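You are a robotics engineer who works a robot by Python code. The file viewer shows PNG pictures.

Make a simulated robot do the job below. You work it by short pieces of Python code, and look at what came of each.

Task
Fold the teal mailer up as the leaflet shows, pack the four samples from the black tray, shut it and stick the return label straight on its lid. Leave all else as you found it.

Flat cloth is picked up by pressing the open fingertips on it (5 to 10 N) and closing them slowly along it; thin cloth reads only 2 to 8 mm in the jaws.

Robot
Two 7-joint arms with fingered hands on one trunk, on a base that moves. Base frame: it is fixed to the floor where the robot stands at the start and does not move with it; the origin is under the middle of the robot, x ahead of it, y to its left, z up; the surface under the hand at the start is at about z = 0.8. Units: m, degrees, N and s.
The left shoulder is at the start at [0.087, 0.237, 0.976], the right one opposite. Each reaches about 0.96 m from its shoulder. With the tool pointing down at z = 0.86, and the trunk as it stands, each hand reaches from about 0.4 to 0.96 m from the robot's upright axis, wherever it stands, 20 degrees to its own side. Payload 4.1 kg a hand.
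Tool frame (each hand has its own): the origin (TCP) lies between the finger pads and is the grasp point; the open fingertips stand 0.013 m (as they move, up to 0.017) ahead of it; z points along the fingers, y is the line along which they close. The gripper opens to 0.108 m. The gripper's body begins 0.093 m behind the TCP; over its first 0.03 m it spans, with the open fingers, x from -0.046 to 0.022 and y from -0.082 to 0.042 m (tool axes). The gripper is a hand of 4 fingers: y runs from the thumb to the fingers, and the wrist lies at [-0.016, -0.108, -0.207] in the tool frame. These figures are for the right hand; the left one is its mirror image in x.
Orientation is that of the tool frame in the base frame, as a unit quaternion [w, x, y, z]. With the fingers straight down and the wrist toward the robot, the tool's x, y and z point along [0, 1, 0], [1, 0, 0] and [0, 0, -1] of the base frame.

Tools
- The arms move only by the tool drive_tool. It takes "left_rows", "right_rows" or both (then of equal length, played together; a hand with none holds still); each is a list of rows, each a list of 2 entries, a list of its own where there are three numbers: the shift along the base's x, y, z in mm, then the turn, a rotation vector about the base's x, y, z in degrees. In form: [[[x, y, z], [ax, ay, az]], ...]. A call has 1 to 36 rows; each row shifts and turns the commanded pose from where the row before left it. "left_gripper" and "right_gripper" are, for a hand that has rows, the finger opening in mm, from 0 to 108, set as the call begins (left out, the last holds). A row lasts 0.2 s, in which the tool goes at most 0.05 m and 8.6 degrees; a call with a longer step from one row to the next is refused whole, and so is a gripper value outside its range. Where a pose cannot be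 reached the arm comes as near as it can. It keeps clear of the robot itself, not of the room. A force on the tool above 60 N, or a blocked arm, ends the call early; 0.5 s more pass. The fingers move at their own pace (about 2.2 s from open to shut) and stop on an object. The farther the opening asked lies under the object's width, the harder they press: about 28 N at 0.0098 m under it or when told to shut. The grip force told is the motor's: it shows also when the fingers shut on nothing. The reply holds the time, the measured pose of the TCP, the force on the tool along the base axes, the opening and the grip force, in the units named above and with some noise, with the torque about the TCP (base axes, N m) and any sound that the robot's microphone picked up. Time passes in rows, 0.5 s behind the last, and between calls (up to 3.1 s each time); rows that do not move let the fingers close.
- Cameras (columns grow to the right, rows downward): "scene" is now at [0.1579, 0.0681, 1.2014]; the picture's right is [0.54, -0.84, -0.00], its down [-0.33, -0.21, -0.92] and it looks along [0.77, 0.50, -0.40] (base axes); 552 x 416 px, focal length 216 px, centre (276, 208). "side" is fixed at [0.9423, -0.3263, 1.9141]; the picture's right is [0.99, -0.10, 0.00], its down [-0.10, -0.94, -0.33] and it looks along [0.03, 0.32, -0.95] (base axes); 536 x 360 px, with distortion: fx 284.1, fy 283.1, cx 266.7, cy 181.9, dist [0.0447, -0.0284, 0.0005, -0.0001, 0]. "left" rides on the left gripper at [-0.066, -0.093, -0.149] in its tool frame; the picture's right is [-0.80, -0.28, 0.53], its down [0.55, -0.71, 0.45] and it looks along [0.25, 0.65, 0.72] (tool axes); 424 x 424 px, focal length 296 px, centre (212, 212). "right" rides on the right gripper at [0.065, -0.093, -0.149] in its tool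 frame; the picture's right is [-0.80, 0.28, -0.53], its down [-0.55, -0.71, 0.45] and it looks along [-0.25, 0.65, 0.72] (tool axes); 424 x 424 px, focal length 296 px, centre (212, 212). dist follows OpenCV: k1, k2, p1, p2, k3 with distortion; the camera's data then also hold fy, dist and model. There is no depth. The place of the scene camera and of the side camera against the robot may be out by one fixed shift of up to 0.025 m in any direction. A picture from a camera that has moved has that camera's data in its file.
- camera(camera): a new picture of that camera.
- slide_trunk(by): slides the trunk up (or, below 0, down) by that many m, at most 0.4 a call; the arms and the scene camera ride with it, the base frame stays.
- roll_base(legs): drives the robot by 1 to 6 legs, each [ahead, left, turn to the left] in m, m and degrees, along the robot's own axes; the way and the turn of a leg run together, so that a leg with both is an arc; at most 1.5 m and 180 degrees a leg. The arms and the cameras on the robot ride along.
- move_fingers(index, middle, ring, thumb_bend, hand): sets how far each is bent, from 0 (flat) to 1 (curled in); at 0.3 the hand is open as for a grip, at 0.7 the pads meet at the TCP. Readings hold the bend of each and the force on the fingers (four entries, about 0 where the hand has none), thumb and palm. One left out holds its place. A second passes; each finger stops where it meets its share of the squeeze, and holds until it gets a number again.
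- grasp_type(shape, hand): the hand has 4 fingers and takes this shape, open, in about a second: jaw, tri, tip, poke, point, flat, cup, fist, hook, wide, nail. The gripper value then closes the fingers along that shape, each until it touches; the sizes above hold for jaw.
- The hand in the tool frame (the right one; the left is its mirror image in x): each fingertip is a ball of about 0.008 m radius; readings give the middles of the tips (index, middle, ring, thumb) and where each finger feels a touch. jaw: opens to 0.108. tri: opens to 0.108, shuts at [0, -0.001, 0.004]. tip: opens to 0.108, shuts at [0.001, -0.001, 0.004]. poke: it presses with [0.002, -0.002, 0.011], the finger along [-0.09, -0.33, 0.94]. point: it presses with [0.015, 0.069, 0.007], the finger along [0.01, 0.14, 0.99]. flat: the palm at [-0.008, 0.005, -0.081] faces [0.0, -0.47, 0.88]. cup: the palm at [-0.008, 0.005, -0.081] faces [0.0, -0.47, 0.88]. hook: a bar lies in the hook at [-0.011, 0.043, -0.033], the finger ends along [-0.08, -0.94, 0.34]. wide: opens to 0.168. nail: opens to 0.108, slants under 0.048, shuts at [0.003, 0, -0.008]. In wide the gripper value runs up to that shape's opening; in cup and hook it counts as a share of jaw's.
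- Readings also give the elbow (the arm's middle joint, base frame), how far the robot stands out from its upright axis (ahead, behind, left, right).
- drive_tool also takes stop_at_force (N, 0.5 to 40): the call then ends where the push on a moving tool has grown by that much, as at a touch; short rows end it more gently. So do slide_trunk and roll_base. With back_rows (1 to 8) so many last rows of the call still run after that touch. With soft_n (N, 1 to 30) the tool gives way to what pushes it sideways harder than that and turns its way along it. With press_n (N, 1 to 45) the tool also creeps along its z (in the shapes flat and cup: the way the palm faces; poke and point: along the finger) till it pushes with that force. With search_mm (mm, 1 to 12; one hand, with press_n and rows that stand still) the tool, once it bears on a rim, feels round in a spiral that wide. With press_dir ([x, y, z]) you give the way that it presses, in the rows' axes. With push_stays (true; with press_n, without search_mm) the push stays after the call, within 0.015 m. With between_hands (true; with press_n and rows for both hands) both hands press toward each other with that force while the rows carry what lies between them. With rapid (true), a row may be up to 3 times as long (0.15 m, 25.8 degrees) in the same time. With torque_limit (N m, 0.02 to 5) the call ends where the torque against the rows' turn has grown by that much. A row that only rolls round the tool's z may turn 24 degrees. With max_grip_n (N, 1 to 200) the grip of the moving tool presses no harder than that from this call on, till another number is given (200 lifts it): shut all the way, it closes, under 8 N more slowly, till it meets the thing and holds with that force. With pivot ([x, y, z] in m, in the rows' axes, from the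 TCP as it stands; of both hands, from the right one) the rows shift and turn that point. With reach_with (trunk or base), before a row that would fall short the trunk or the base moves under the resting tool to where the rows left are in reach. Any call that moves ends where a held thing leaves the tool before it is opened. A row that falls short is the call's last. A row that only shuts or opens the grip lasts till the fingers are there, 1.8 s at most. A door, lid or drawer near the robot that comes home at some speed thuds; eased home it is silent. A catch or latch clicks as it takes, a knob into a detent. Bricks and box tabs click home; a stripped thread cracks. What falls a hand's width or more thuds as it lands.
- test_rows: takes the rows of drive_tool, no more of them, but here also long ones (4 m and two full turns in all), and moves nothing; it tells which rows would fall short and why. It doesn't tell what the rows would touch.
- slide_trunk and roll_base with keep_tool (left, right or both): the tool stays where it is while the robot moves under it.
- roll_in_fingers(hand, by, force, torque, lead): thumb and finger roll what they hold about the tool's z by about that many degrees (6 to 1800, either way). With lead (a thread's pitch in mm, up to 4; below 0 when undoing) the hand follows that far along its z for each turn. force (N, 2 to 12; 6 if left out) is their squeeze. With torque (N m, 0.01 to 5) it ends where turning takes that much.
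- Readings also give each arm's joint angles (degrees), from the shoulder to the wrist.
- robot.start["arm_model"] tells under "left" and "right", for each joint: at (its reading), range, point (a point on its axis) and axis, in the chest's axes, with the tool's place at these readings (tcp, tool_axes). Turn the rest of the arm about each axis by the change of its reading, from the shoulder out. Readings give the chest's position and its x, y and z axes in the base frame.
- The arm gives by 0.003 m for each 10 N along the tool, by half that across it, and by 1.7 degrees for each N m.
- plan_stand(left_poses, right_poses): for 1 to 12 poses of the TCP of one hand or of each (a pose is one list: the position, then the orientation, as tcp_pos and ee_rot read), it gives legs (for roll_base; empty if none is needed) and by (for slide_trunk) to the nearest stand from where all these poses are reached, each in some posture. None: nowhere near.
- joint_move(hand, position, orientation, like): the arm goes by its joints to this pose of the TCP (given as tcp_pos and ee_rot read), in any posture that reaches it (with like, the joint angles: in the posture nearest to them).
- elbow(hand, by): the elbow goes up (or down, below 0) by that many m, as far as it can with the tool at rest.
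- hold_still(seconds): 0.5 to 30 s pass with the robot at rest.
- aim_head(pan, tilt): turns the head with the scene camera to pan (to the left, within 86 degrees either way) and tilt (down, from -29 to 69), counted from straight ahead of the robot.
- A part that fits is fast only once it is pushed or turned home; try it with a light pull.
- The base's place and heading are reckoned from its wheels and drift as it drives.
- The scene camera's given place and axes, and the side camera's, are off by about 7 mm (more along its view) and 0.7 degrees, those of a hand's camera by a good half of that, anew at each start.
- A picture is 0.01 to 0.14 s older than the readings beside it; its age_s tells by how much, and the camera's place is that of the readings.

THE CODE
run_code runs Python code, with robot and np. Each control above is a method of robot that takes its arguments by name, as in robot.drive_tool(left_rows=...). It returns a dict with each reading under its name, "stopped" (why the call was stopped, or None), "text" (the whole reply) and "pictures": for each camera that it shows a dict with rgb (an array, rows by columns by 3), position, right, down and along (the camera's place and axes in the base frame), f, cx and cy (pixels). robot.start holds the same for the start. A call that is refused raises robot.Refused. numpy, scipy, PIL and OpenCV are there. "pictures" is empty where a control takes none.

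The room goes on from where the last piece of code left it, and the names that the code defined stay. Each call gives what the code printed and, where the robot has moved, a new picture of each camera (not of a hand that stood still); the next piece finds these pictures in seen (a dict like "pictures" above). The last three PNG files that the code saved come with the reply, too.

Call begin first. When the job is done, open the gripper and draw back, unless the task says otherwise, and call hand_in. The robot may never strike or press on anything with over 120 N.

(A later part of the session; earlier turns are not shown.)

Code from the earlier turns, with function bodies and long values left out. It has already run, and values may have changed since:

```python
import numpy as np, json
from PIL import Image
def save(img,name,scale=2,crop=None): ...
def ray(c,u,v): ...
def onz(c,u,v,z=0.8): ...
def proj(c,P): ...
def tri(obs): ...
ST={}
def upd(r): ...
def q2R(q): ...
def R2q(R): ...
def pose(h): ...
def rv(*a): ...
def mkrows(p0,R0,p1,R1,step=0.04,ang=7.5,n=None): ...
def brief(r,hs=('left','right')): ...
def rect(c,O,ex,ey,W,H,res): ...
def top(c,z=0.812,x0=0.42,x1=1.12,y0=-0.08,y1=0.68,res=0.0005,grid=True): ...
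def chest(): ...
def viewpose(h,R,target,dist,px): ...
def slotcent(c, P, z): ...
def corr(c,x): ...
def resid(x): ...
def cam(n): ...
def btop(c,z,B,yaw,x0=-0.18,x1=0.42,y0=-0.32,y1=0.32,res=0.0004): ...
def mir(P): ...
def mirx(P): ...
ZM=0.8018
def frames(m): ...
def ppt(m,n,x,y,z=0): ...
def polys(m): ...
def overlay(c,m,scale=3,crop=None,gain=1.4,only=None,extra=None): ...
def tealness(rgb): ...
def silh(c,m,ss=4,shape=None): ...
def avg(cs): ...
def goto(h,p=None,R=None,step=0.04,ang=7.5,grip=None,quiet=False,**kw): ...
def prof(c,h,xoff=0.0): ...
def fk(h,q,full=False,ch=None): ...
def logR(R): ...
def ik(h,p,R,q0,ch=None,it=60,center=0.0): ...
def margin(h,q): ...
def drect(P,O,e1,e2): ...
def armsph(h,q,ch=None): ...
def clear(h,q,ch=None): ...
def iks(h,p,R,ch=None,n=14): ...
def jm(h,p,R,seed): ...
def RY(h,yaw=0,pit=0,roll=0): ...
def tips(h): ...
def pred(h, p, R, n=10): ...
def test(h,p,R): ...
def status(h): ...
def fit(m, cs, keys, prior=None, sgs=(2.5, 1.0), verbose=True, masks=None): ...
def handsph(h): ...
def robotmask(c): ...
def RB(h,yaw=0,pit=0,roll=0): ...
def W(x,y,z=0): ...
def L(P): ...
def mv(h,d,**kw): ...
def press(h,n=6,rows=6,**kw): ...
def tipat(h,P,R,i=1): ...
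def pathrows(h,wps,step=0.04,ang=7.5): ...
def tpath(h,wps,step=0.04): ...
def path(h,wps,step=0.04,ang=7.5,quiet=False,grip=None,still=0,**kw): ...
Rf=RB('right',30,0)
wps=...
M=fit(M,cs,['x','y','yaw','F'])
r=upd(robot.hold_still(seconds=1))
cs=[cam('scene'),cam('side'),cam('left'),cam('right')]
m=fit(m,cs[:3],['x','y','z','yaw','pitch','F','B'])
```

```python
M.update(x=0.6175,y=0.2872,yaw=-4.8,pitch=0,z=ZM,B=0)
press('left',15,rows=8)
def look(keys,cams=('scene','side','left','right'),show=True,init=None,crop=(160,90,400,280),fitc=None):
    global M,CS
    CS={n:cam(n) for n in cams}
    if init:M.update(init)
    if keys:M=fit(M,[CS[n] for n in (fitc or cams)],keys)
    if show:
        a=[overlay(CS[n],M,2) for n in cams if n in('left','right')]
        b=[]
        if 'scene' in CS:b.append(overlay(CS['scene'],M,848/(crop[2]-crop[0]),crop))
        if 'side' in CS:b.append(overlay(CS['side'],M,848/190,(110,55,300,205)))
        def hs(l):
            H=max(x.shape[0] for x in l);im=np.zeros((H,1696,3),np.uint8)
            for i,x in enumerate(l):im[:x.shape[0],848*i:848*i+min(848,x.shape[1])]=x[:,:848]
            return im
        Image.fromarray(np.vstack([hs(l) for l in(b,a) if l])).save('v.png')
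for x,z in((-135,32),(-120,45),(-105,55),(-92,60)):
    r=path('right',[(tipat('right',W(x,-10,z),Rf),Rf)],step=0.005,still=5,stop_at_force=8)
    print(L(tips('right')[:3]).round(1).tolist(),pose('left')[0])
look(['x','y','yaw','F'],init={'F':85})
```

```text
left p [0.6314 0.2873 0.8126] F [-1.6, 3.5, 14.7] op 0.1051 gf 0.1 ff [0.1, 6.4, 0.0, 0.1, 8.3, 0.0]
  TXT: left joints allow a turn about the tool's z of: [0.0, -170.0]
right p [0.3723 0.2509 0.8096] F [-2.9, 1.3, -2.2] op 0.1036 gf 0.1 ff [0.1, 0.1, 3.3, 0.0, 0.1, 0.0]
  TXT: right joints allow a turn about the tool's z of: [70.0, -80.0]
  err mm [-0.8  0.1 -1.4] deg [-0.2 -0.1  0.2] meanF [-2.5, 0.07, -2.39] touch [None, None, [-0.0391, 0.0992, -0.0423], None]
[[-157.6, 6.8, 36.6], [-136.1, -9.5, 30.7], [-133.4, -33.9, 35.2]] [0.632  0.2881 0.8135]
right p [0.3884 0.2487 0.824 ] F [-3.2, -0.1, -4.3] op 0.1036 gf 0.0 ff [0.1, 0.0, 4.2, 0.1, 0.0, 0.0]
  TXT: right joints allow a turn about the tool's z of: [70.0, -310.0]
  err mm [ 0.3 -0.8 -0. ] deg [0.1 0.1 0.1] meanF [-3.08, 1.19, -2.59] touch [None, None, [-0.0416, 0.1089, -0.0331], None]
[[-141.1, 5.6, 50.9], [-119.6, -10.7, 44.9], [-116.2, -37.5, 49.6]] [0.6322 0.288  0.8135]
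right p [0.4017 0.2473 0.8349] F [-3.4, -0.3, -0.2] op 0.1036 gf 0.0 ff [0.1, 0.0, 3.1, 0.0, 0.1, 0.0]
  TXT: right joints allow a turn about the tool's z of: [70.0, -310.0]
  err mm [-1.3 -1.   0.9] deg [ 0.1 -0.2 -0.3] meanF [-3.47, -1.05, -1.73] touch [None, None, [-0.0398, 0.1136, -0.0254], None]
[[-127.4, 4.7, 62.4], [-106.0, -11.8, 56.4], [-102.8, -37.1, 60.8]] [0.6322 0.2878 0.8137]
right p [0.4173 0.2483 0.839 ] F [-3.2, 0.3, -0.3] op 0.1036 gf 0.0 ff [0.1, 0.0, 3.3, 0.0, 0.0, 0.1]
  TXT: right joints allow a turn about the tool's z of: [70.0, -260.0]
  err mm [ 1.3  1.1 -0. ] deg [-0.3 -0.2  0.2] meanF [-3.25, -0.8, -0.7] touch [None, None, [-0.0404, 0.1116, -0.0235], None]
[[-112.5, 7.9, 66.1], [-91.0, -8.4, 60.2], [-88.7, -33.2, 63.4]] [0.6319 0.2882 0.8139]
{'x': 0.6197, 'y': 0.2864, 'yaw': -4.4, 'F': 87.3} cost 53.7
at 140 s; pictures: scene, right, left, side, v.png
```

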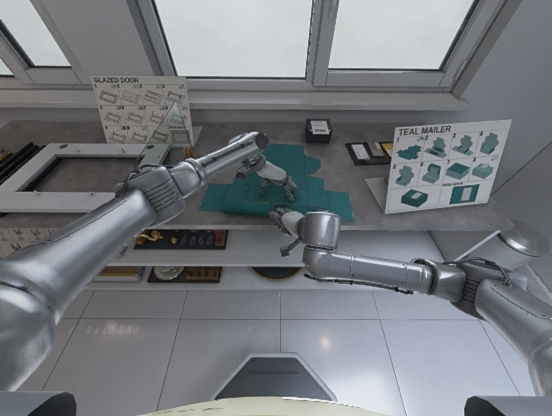

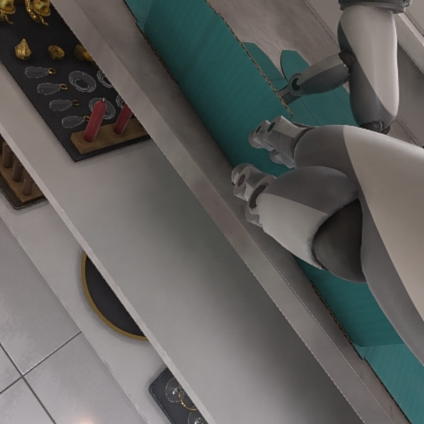

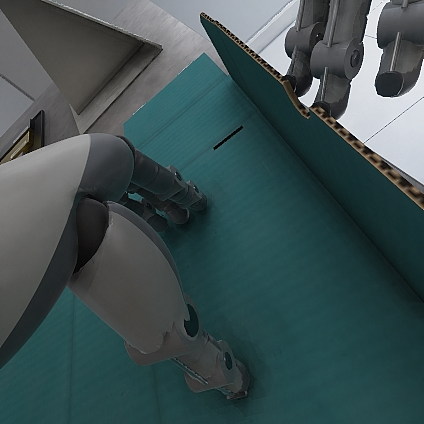

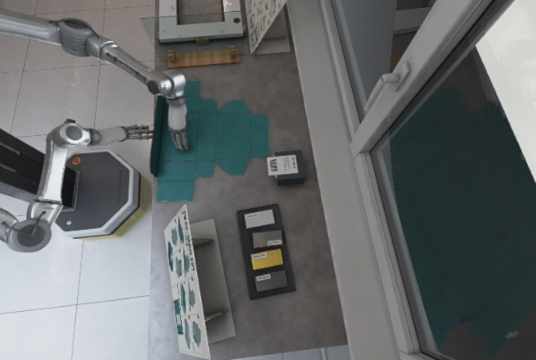

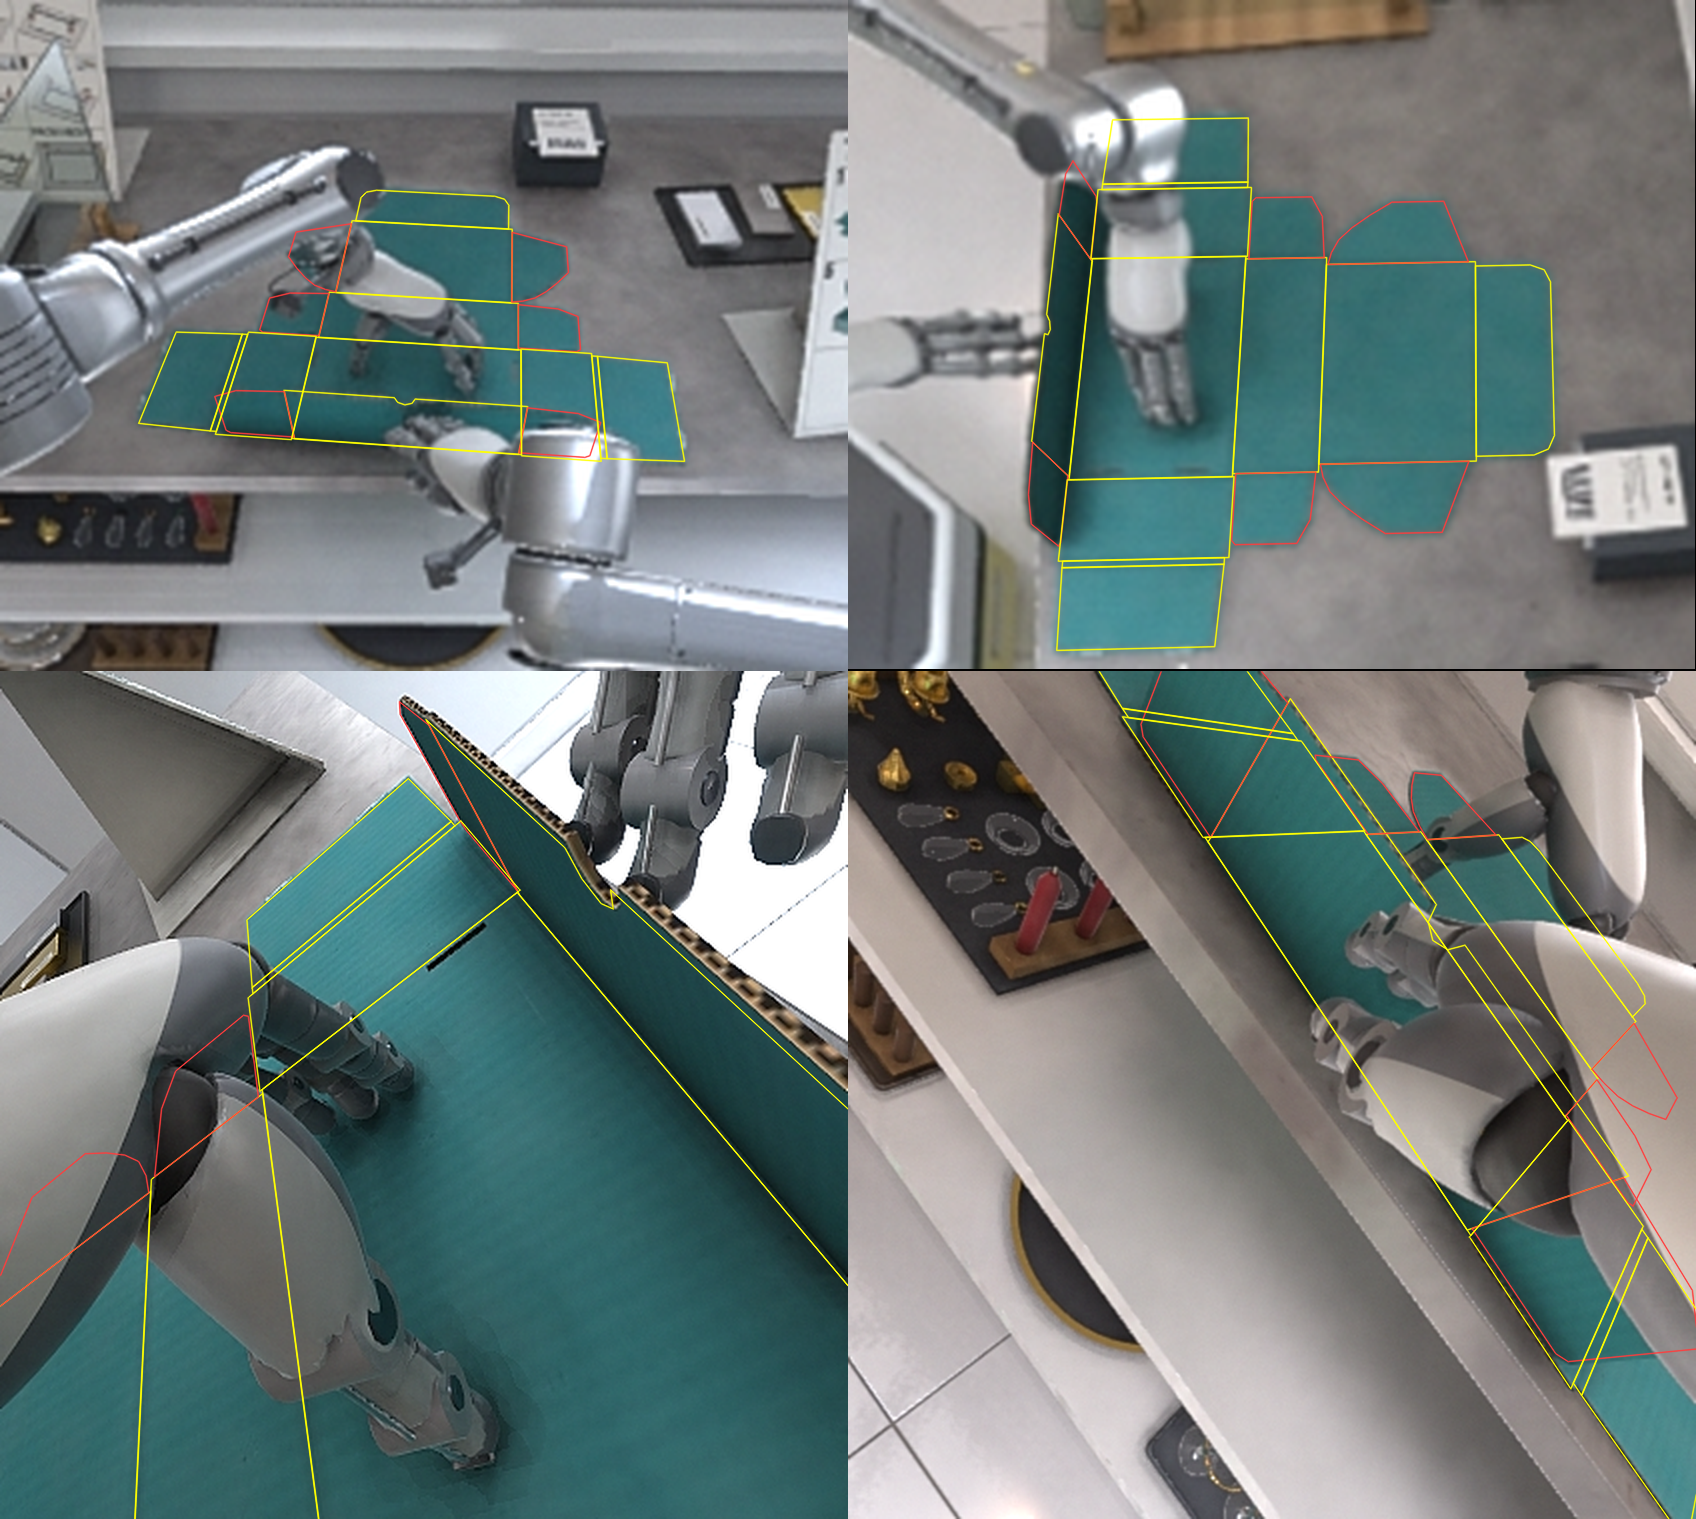

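```python
r=path('right',[(tipat('right',W(-150,-10,60),Rf),Rf)],step=0.006,still=5)
look(['x','y','yaw','F'],init={'F':65})
upd(robot.hold_still(seconds=5))
look(['x','y','yaw','F'])
```

```text
right p [0.3604 0.2508 0.8385] F [-0.3, -0.3, -0.8] op 0.1036 gf 0.1 ff [0.0, 0.0, 0.0, 0.0, 0.0, 0.0]
  TXT: right joints allow a turn about the tool's z of: [70.0, -310.0]
  err mm [ 0.1  0.6 -0.5] deg [0.1 0.1 0.2] meanF [0.23, -0.02, 0.15] touch None
{'x': 0.6206, 'y': 0.2864, 'yaw': -4.6, 'F': 55.0} cost 78.9
{'x': 0.6207, 'y': 0.2865, 'yaw': -4.6, 'F': 55.1} cost 77.6
at 148 s; pictures: scene, right, side, v.png
```

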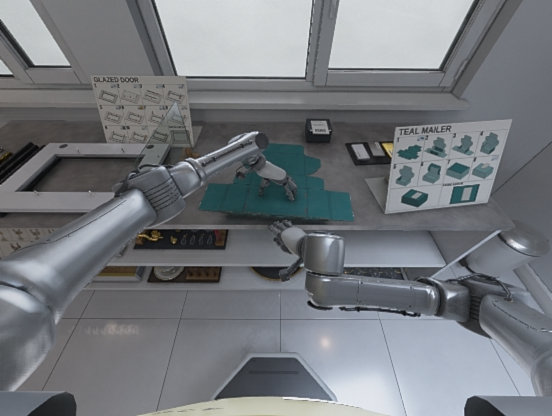

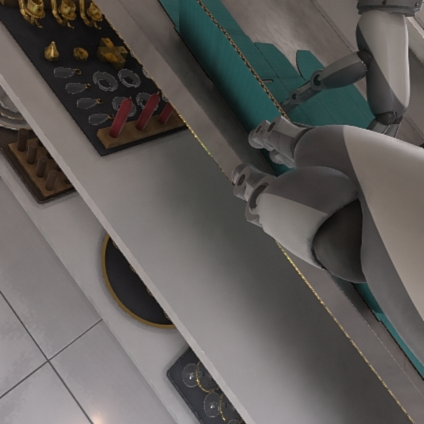

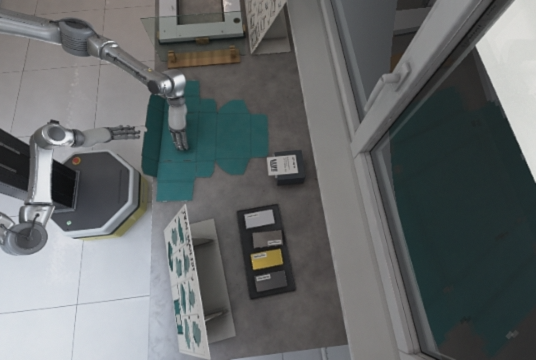

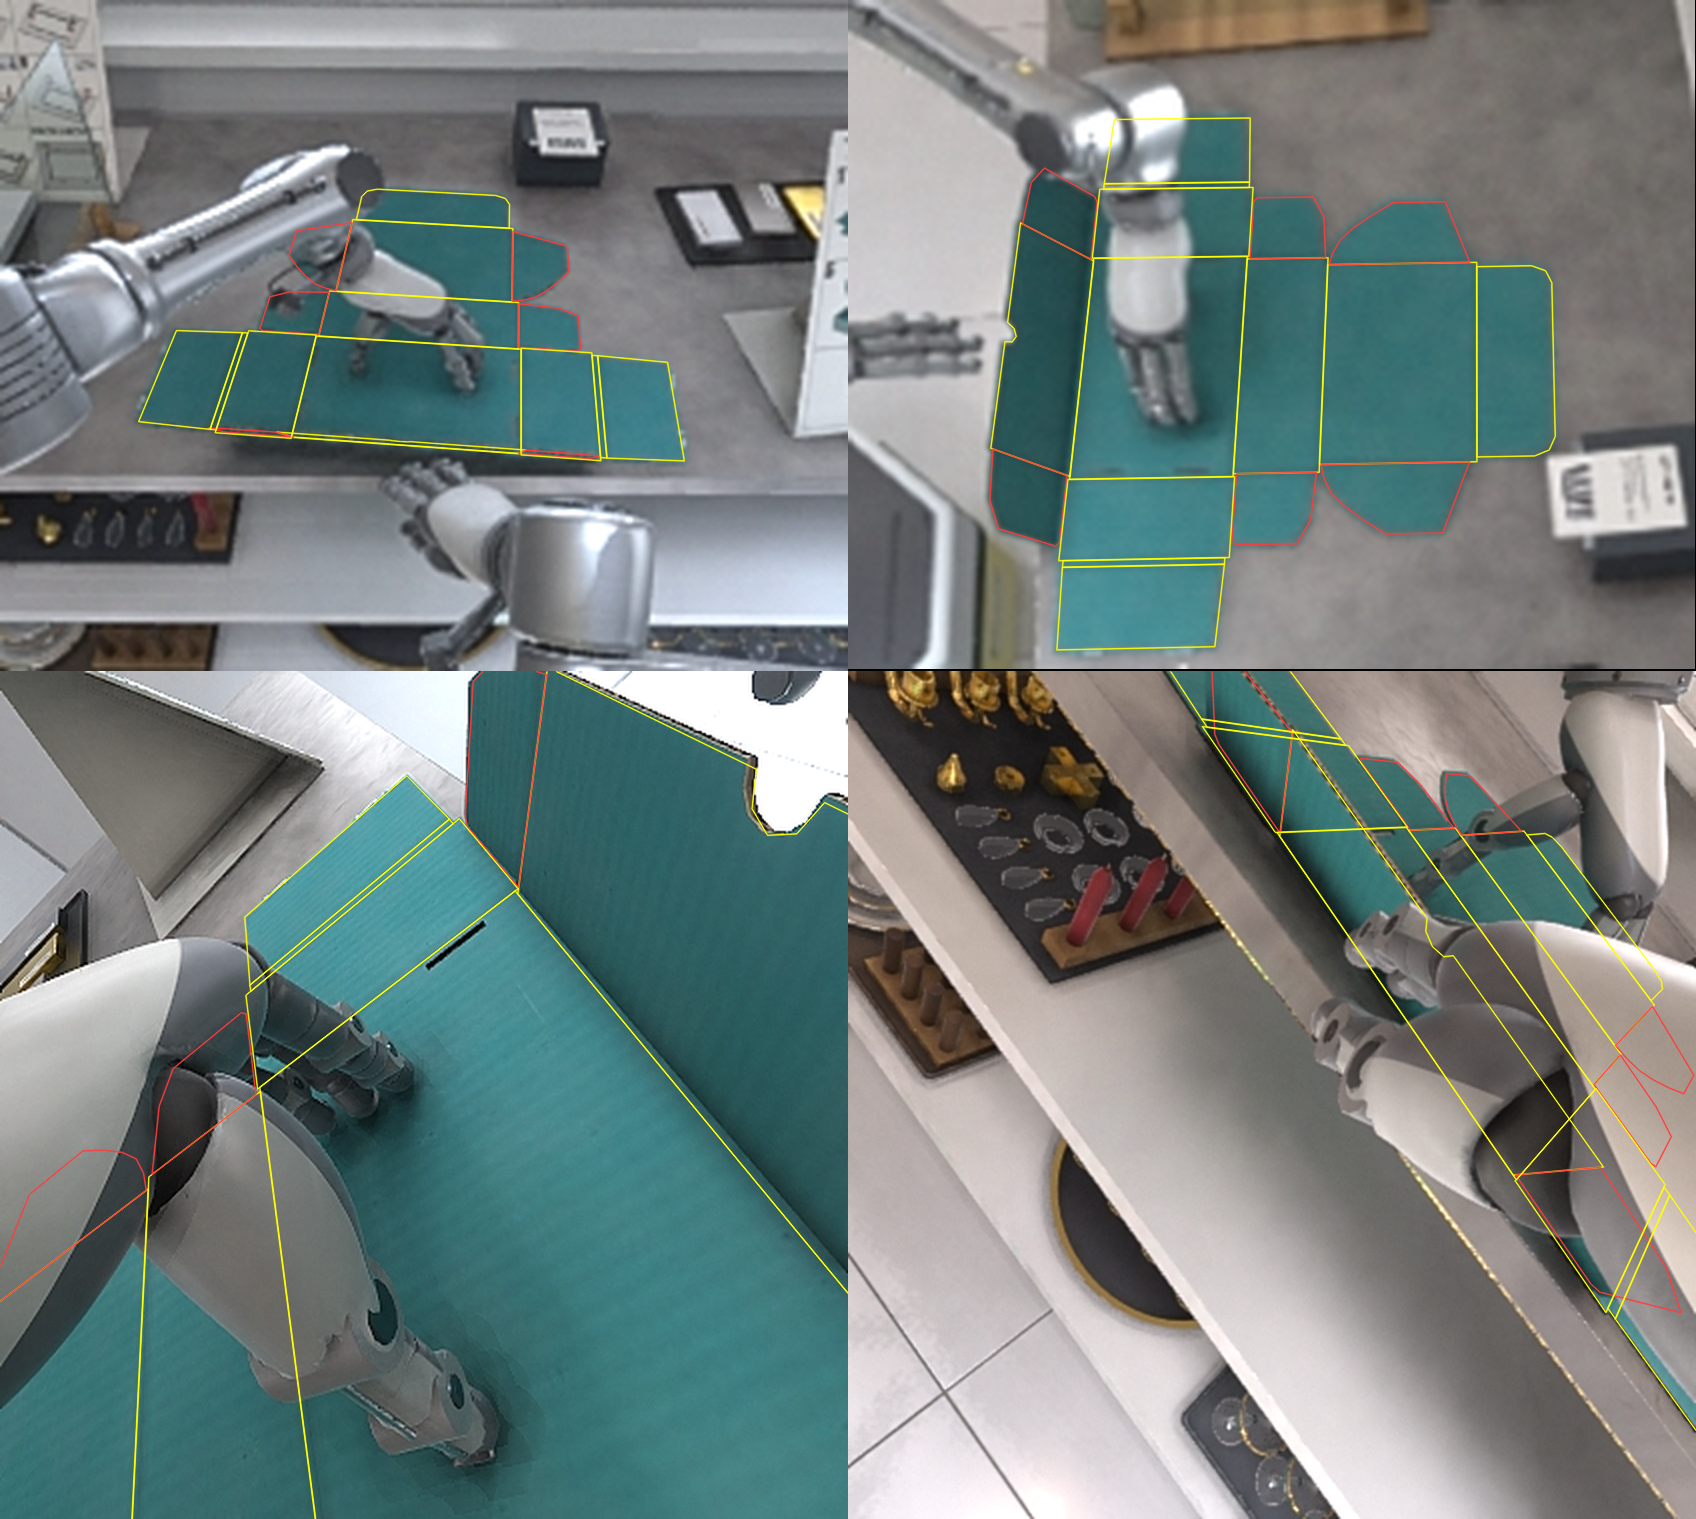

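```python
r=path('right',[(tipat('right',W(-92,-10,60),Rf),Rf),(tipat('right',W(-74,-10,58),Rf),Rf),(tipat('right',W(-57,-10,52),Rf),Rf)],step=0.005,still=4,stop_at_force=9)
print(L(tips('right')[:3]).round(1).tolist())
look(['x','y','yaw','F'],init={'F':120},show=False)
r=path('right',[(tipat('right',W(-125,-10,62),Rf),Rf)],step=0.006,still=3)
look(['x','y','yaw','F'],init={'F':88})
```

```text
right p [0.4545 0.2438 0.8341] F [-3.2, 0.4, 1.0] op 0.1036 gf 0.0 ff [0.0, 0.0, 3.1, 0.0, 0.1, 0.1]
  TXT: right joints allow a turn about the tool's z of: [80.0, -240.0]
  err mm [0.5 0.4 3.1] deg [ 0.  -0.4  0.1] meanF [-3.37, 0.5, 0.97] touch [None, None, [-0.0413, 0.1146, -0.026], None]
[[-78.2, 6.9, 61.7], [-56.8, -9.5, 55.9], [-52.3, -33.9, 61.6]]
{'x': 0.6194, 'y': 0.2866, 'yaw': -4.5, 'F': 120.0} cost 808.5
right p [0.3843 0.2468 0.8395] F [0.0, 0.2, 0.3] op 0.1036 gf 0.0 ff [0.0, 0.0, 0.1, 0.1, 0.0, 0.1]
  TXT: right joints allow a turn about the tool's z of: [50.0, -310.0]
  err mm [-0.7 -2.  -1.5] deg [ 0.1  0.4 -0.2] meanF [0.04, 0.08, -0.11] touch None
{'x': 0.6199, 'y': 0.2876, 'yaw': -4.1, 'F': 84.9} cost 148.3
at 157 s; pictures: scene, right, side, v.png
```

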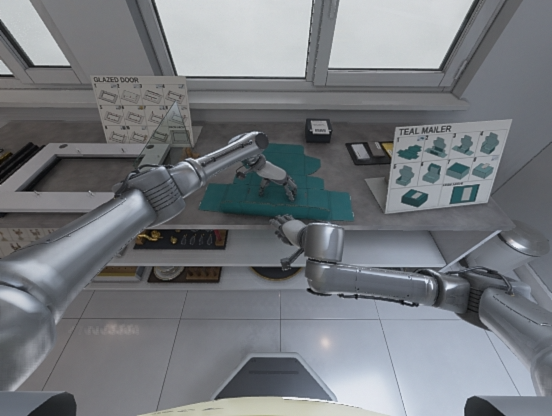

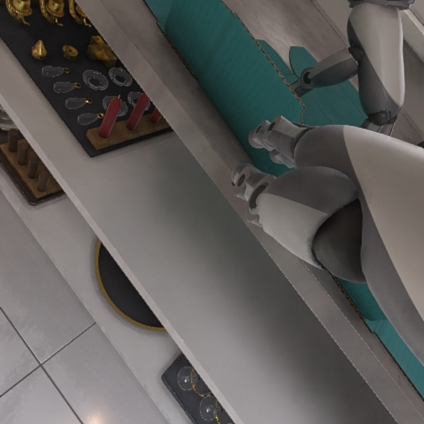

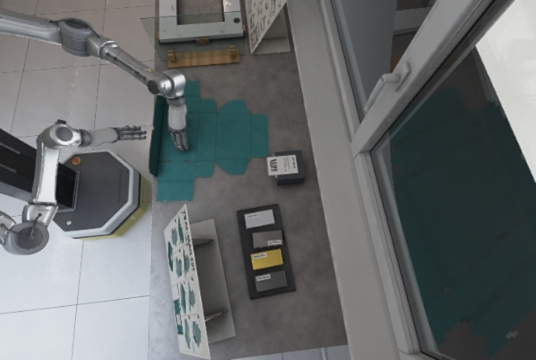

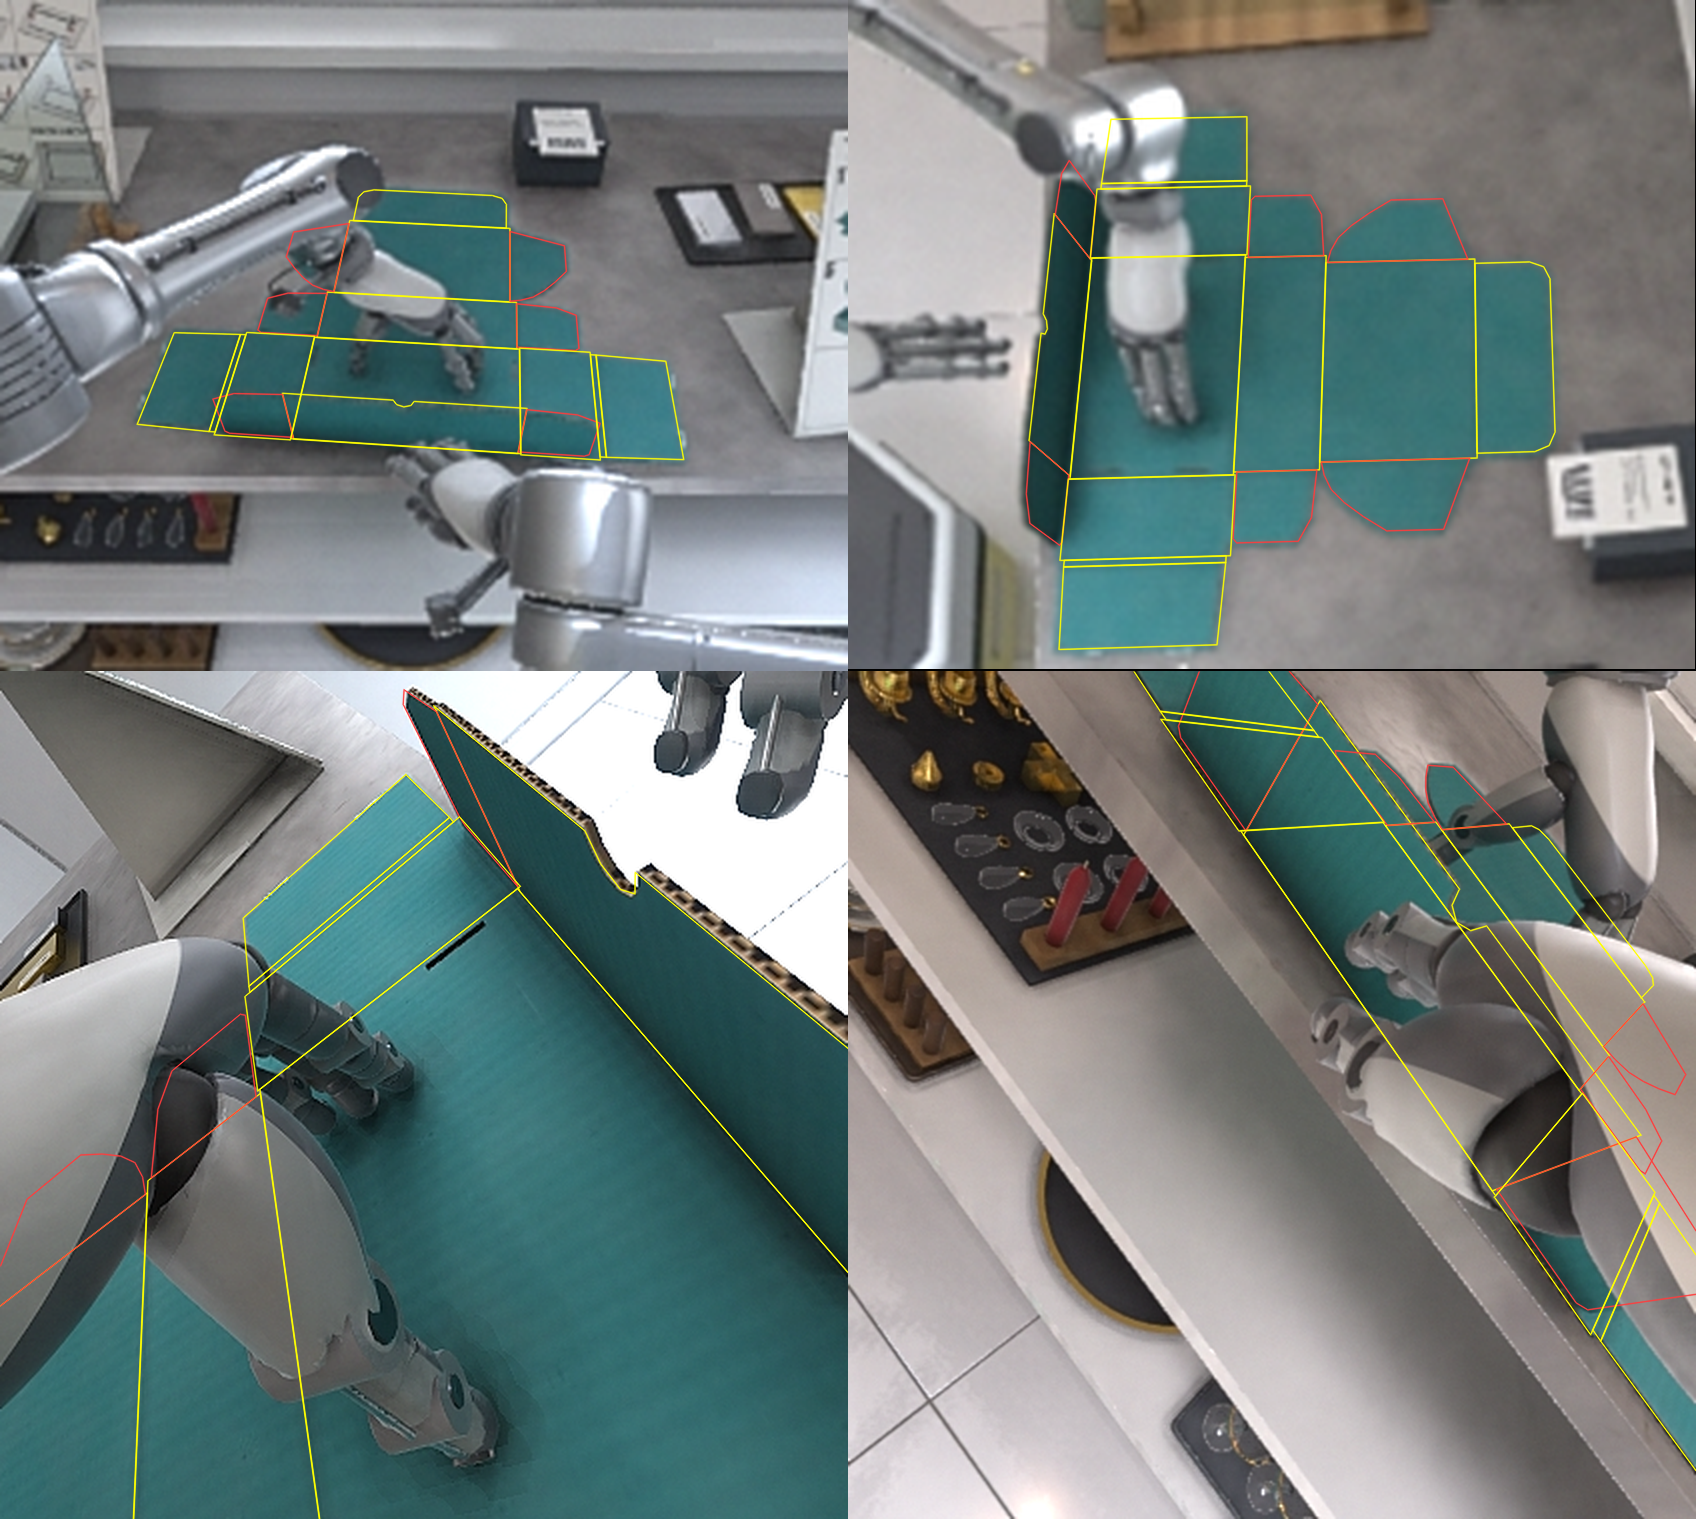

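```python
r=path('right',[(tipat('right',W(-92,-10,60),Rf),Rf),(tipat('right',W(-74,-10,58),Rf),Rf),(tipat('right',W(-53.5,-10,52),Rf),Rf)],step=0.005,still=3,stop_at_force=9)
print(L(tips('right')[:3]).round(1).tolist())
r=path('right',[(tipat('right',W(-135,-10,70),Rf),Rf)],step=0.008,still=2)
upd(robot.grasp_type(shape='jaw',hand='right'))
look(['x','y','yaw','F'],init={'F':88})
```

```text
right p [0.4558 0.2443 0.8305] F [-3.2, -0.2, 1.2] op 0.1036 gf 0.0 ff [0.1, 3.5, 0.0, 0.1, 0.0, 0.0]
  TXT: right joints allow a turn about the tool's z of: [80.0, -190.0]
  err mm [-1.   0.6 -0.5] deg [-0.1 -0.4  0.3] meanF [-3.23, -0.72, 0.99] touch [None, [-0.0162, 0.1222, -0.0178], None, None]
[[-76.3, 7.7, 58.0], [-56.2, -8.1, 51.1], [-55.0, -34.8, 52.6]]
right p [0.3781 0.2507 0.8511] F [-0.3, 0.5, 0.1] op 0.1036 gf 0.2 ff [0.0, 0.1, 0.0, 0.1, 0.1, 0.0]
  TXT: right joints allow a turn about the tool's z of: [60.0, -310.0]
  err mm [1.3 2.1 1.1] deg [-0.2  0.4 -0. ] meanF [-0.86, -0.21, -0.13] touch None
{'x': 0.6208, 'y': 0.2865, 'yaw': -4.6, 'F': 89.8} cost 67.5
at 165 s; pictures: scene, right, side, v.png
```

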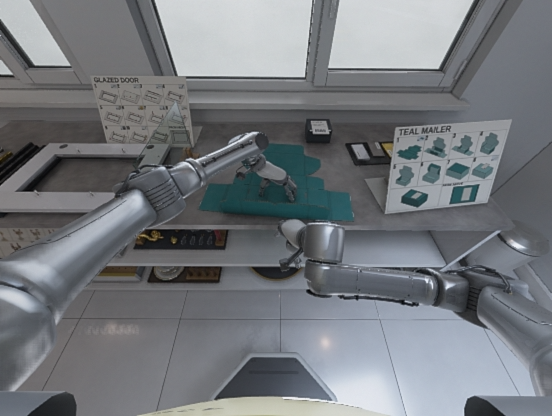

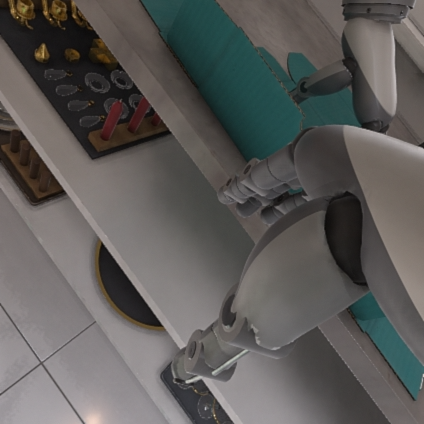

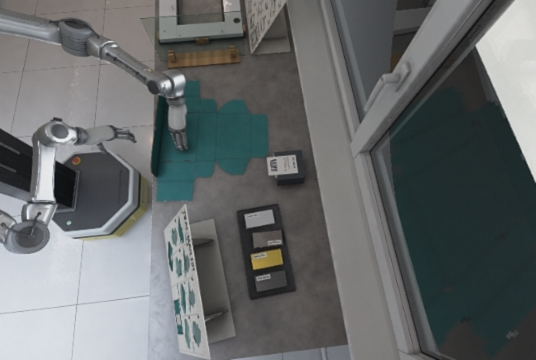

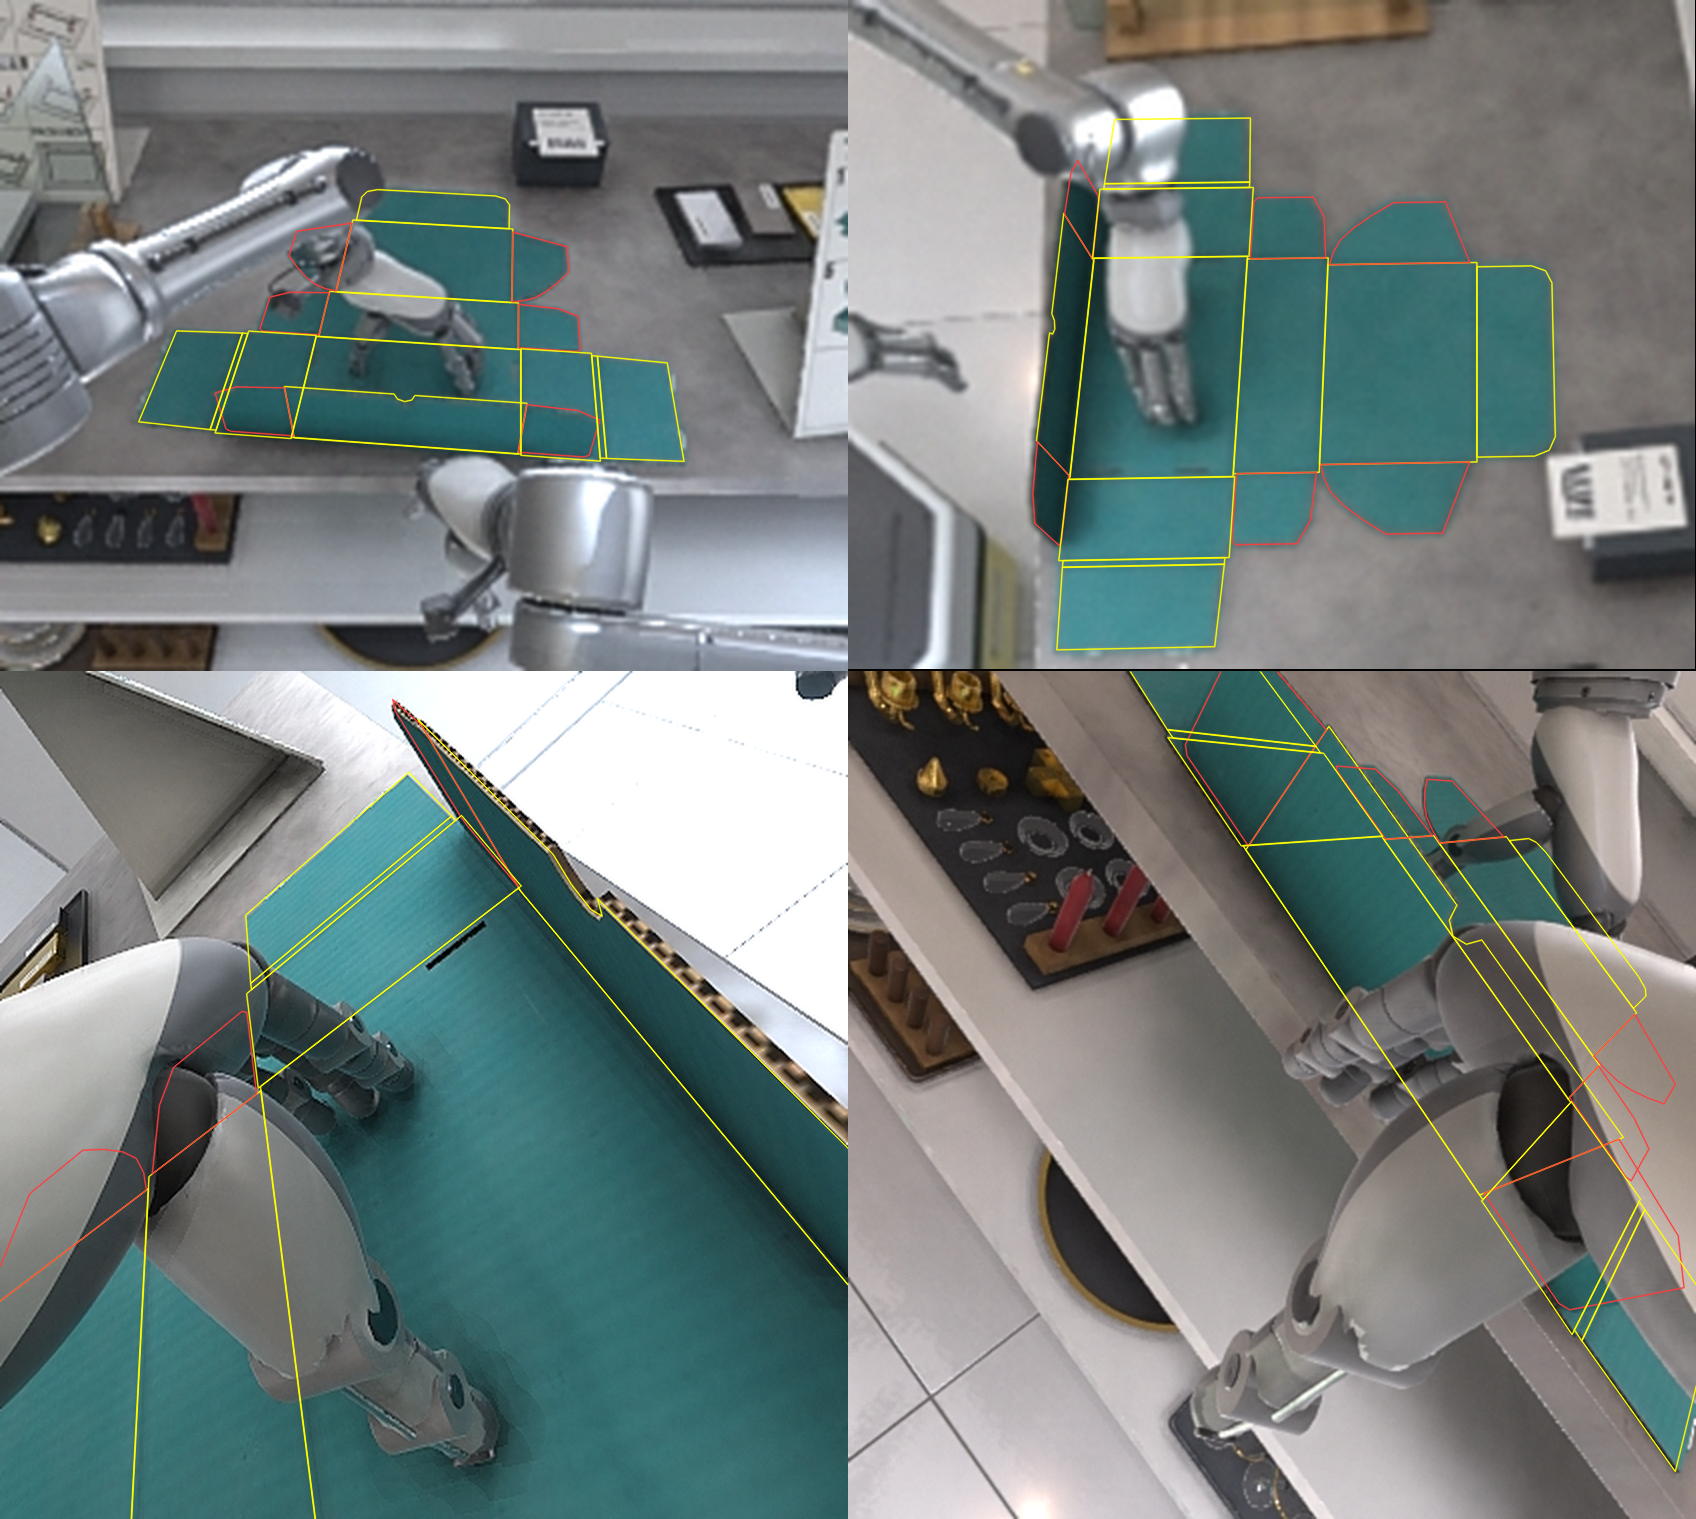

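```python
Rw=RY('right',50,0)
path('right',[([0.42,0.10,0.95],RY('right',40)),([0.52,0.04,1.0],Rw)]);status('right')
mv('left',(0,0,110),quiet=True)
Rl=RB('left',0)
wl=[(W(-76.5,0,125),Rl)]
tpath('left',wl+[(W(-76.5,0,40),Rl),(W(-110,20,140),RB('left',0,-25))])
path('left',wl,grip=45,still=4);status('left');print(ST['left_fingertips'])
look(['x','y','yaw','F'])
```

```text
right p [0.5213 0.0379 0.9998] F [0.0, 0.3, 1.0] op 0.106 gf 0.1 ff [0.0, 0.1, 0.1, 0.0, 0.1, 0.1]
  TXT: right joints allow a turn about the tool's z of: [140.0, -190.0]
  err mm [ 1.3 -2.1 -0.2] deg [ 0.2  0.3 -0.3] meanF None touch None
right q [50.0, 73.3, -55.7, 120.4, 75.2, -48.9, 9.8] elb [0.2001, -0.2776, 1.2277] {'glass': 0.617, 'rack': 0.631, 'leaflet': 0.184, 'leaflet2': 0.807, 'window': 0.599, 'table': 0.261}
left pred q [ 38.  30. -69. 117. -15. -85.  79.] err 0.0001 margin 25 {'glass': 0.138, 'table': 0.101}
    every row is in reach
left p [0.543  0.293  0.9258] F [-0.1, -0.8, -0.3] op 0.0448 gf 0.2 ff [0.0, 0.0, 0.0, 0.0, 0.1, 0.0]
  TXT: left joints allow a turn about the tool's z of: [240.0, -40.0]
  err mm [-1.5  0.3  0.8] deg [ 0.3 -0.2 -0.1] meanF [0.17, 0.09, 0.27] touch None
left q [46.8, 23.0, -58.5, 107.5, 17.9, -91.8, 68.8] elb [0.2928, 0.6133, 1.0359] {'glass': 0.198, 'rack': 0.288, 'leaflet': 0.386, 'leaflet2': 0.582, 'window': 0.581, 'table': 0.189}
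[[-0.0097, 0.0303, 0.0056], [0.0109, 0.0302, 0.0039], [0.0273, 0.0315, -0.0003], [0.0032, -0.0314, 0.0029]]
{'x': 0.6181, 'y': 0.2857, 'yaw': -4.0, 'F': 91.7} cost 1504.2
at 172 s; pictures: scene, right, left, side, v.png
```

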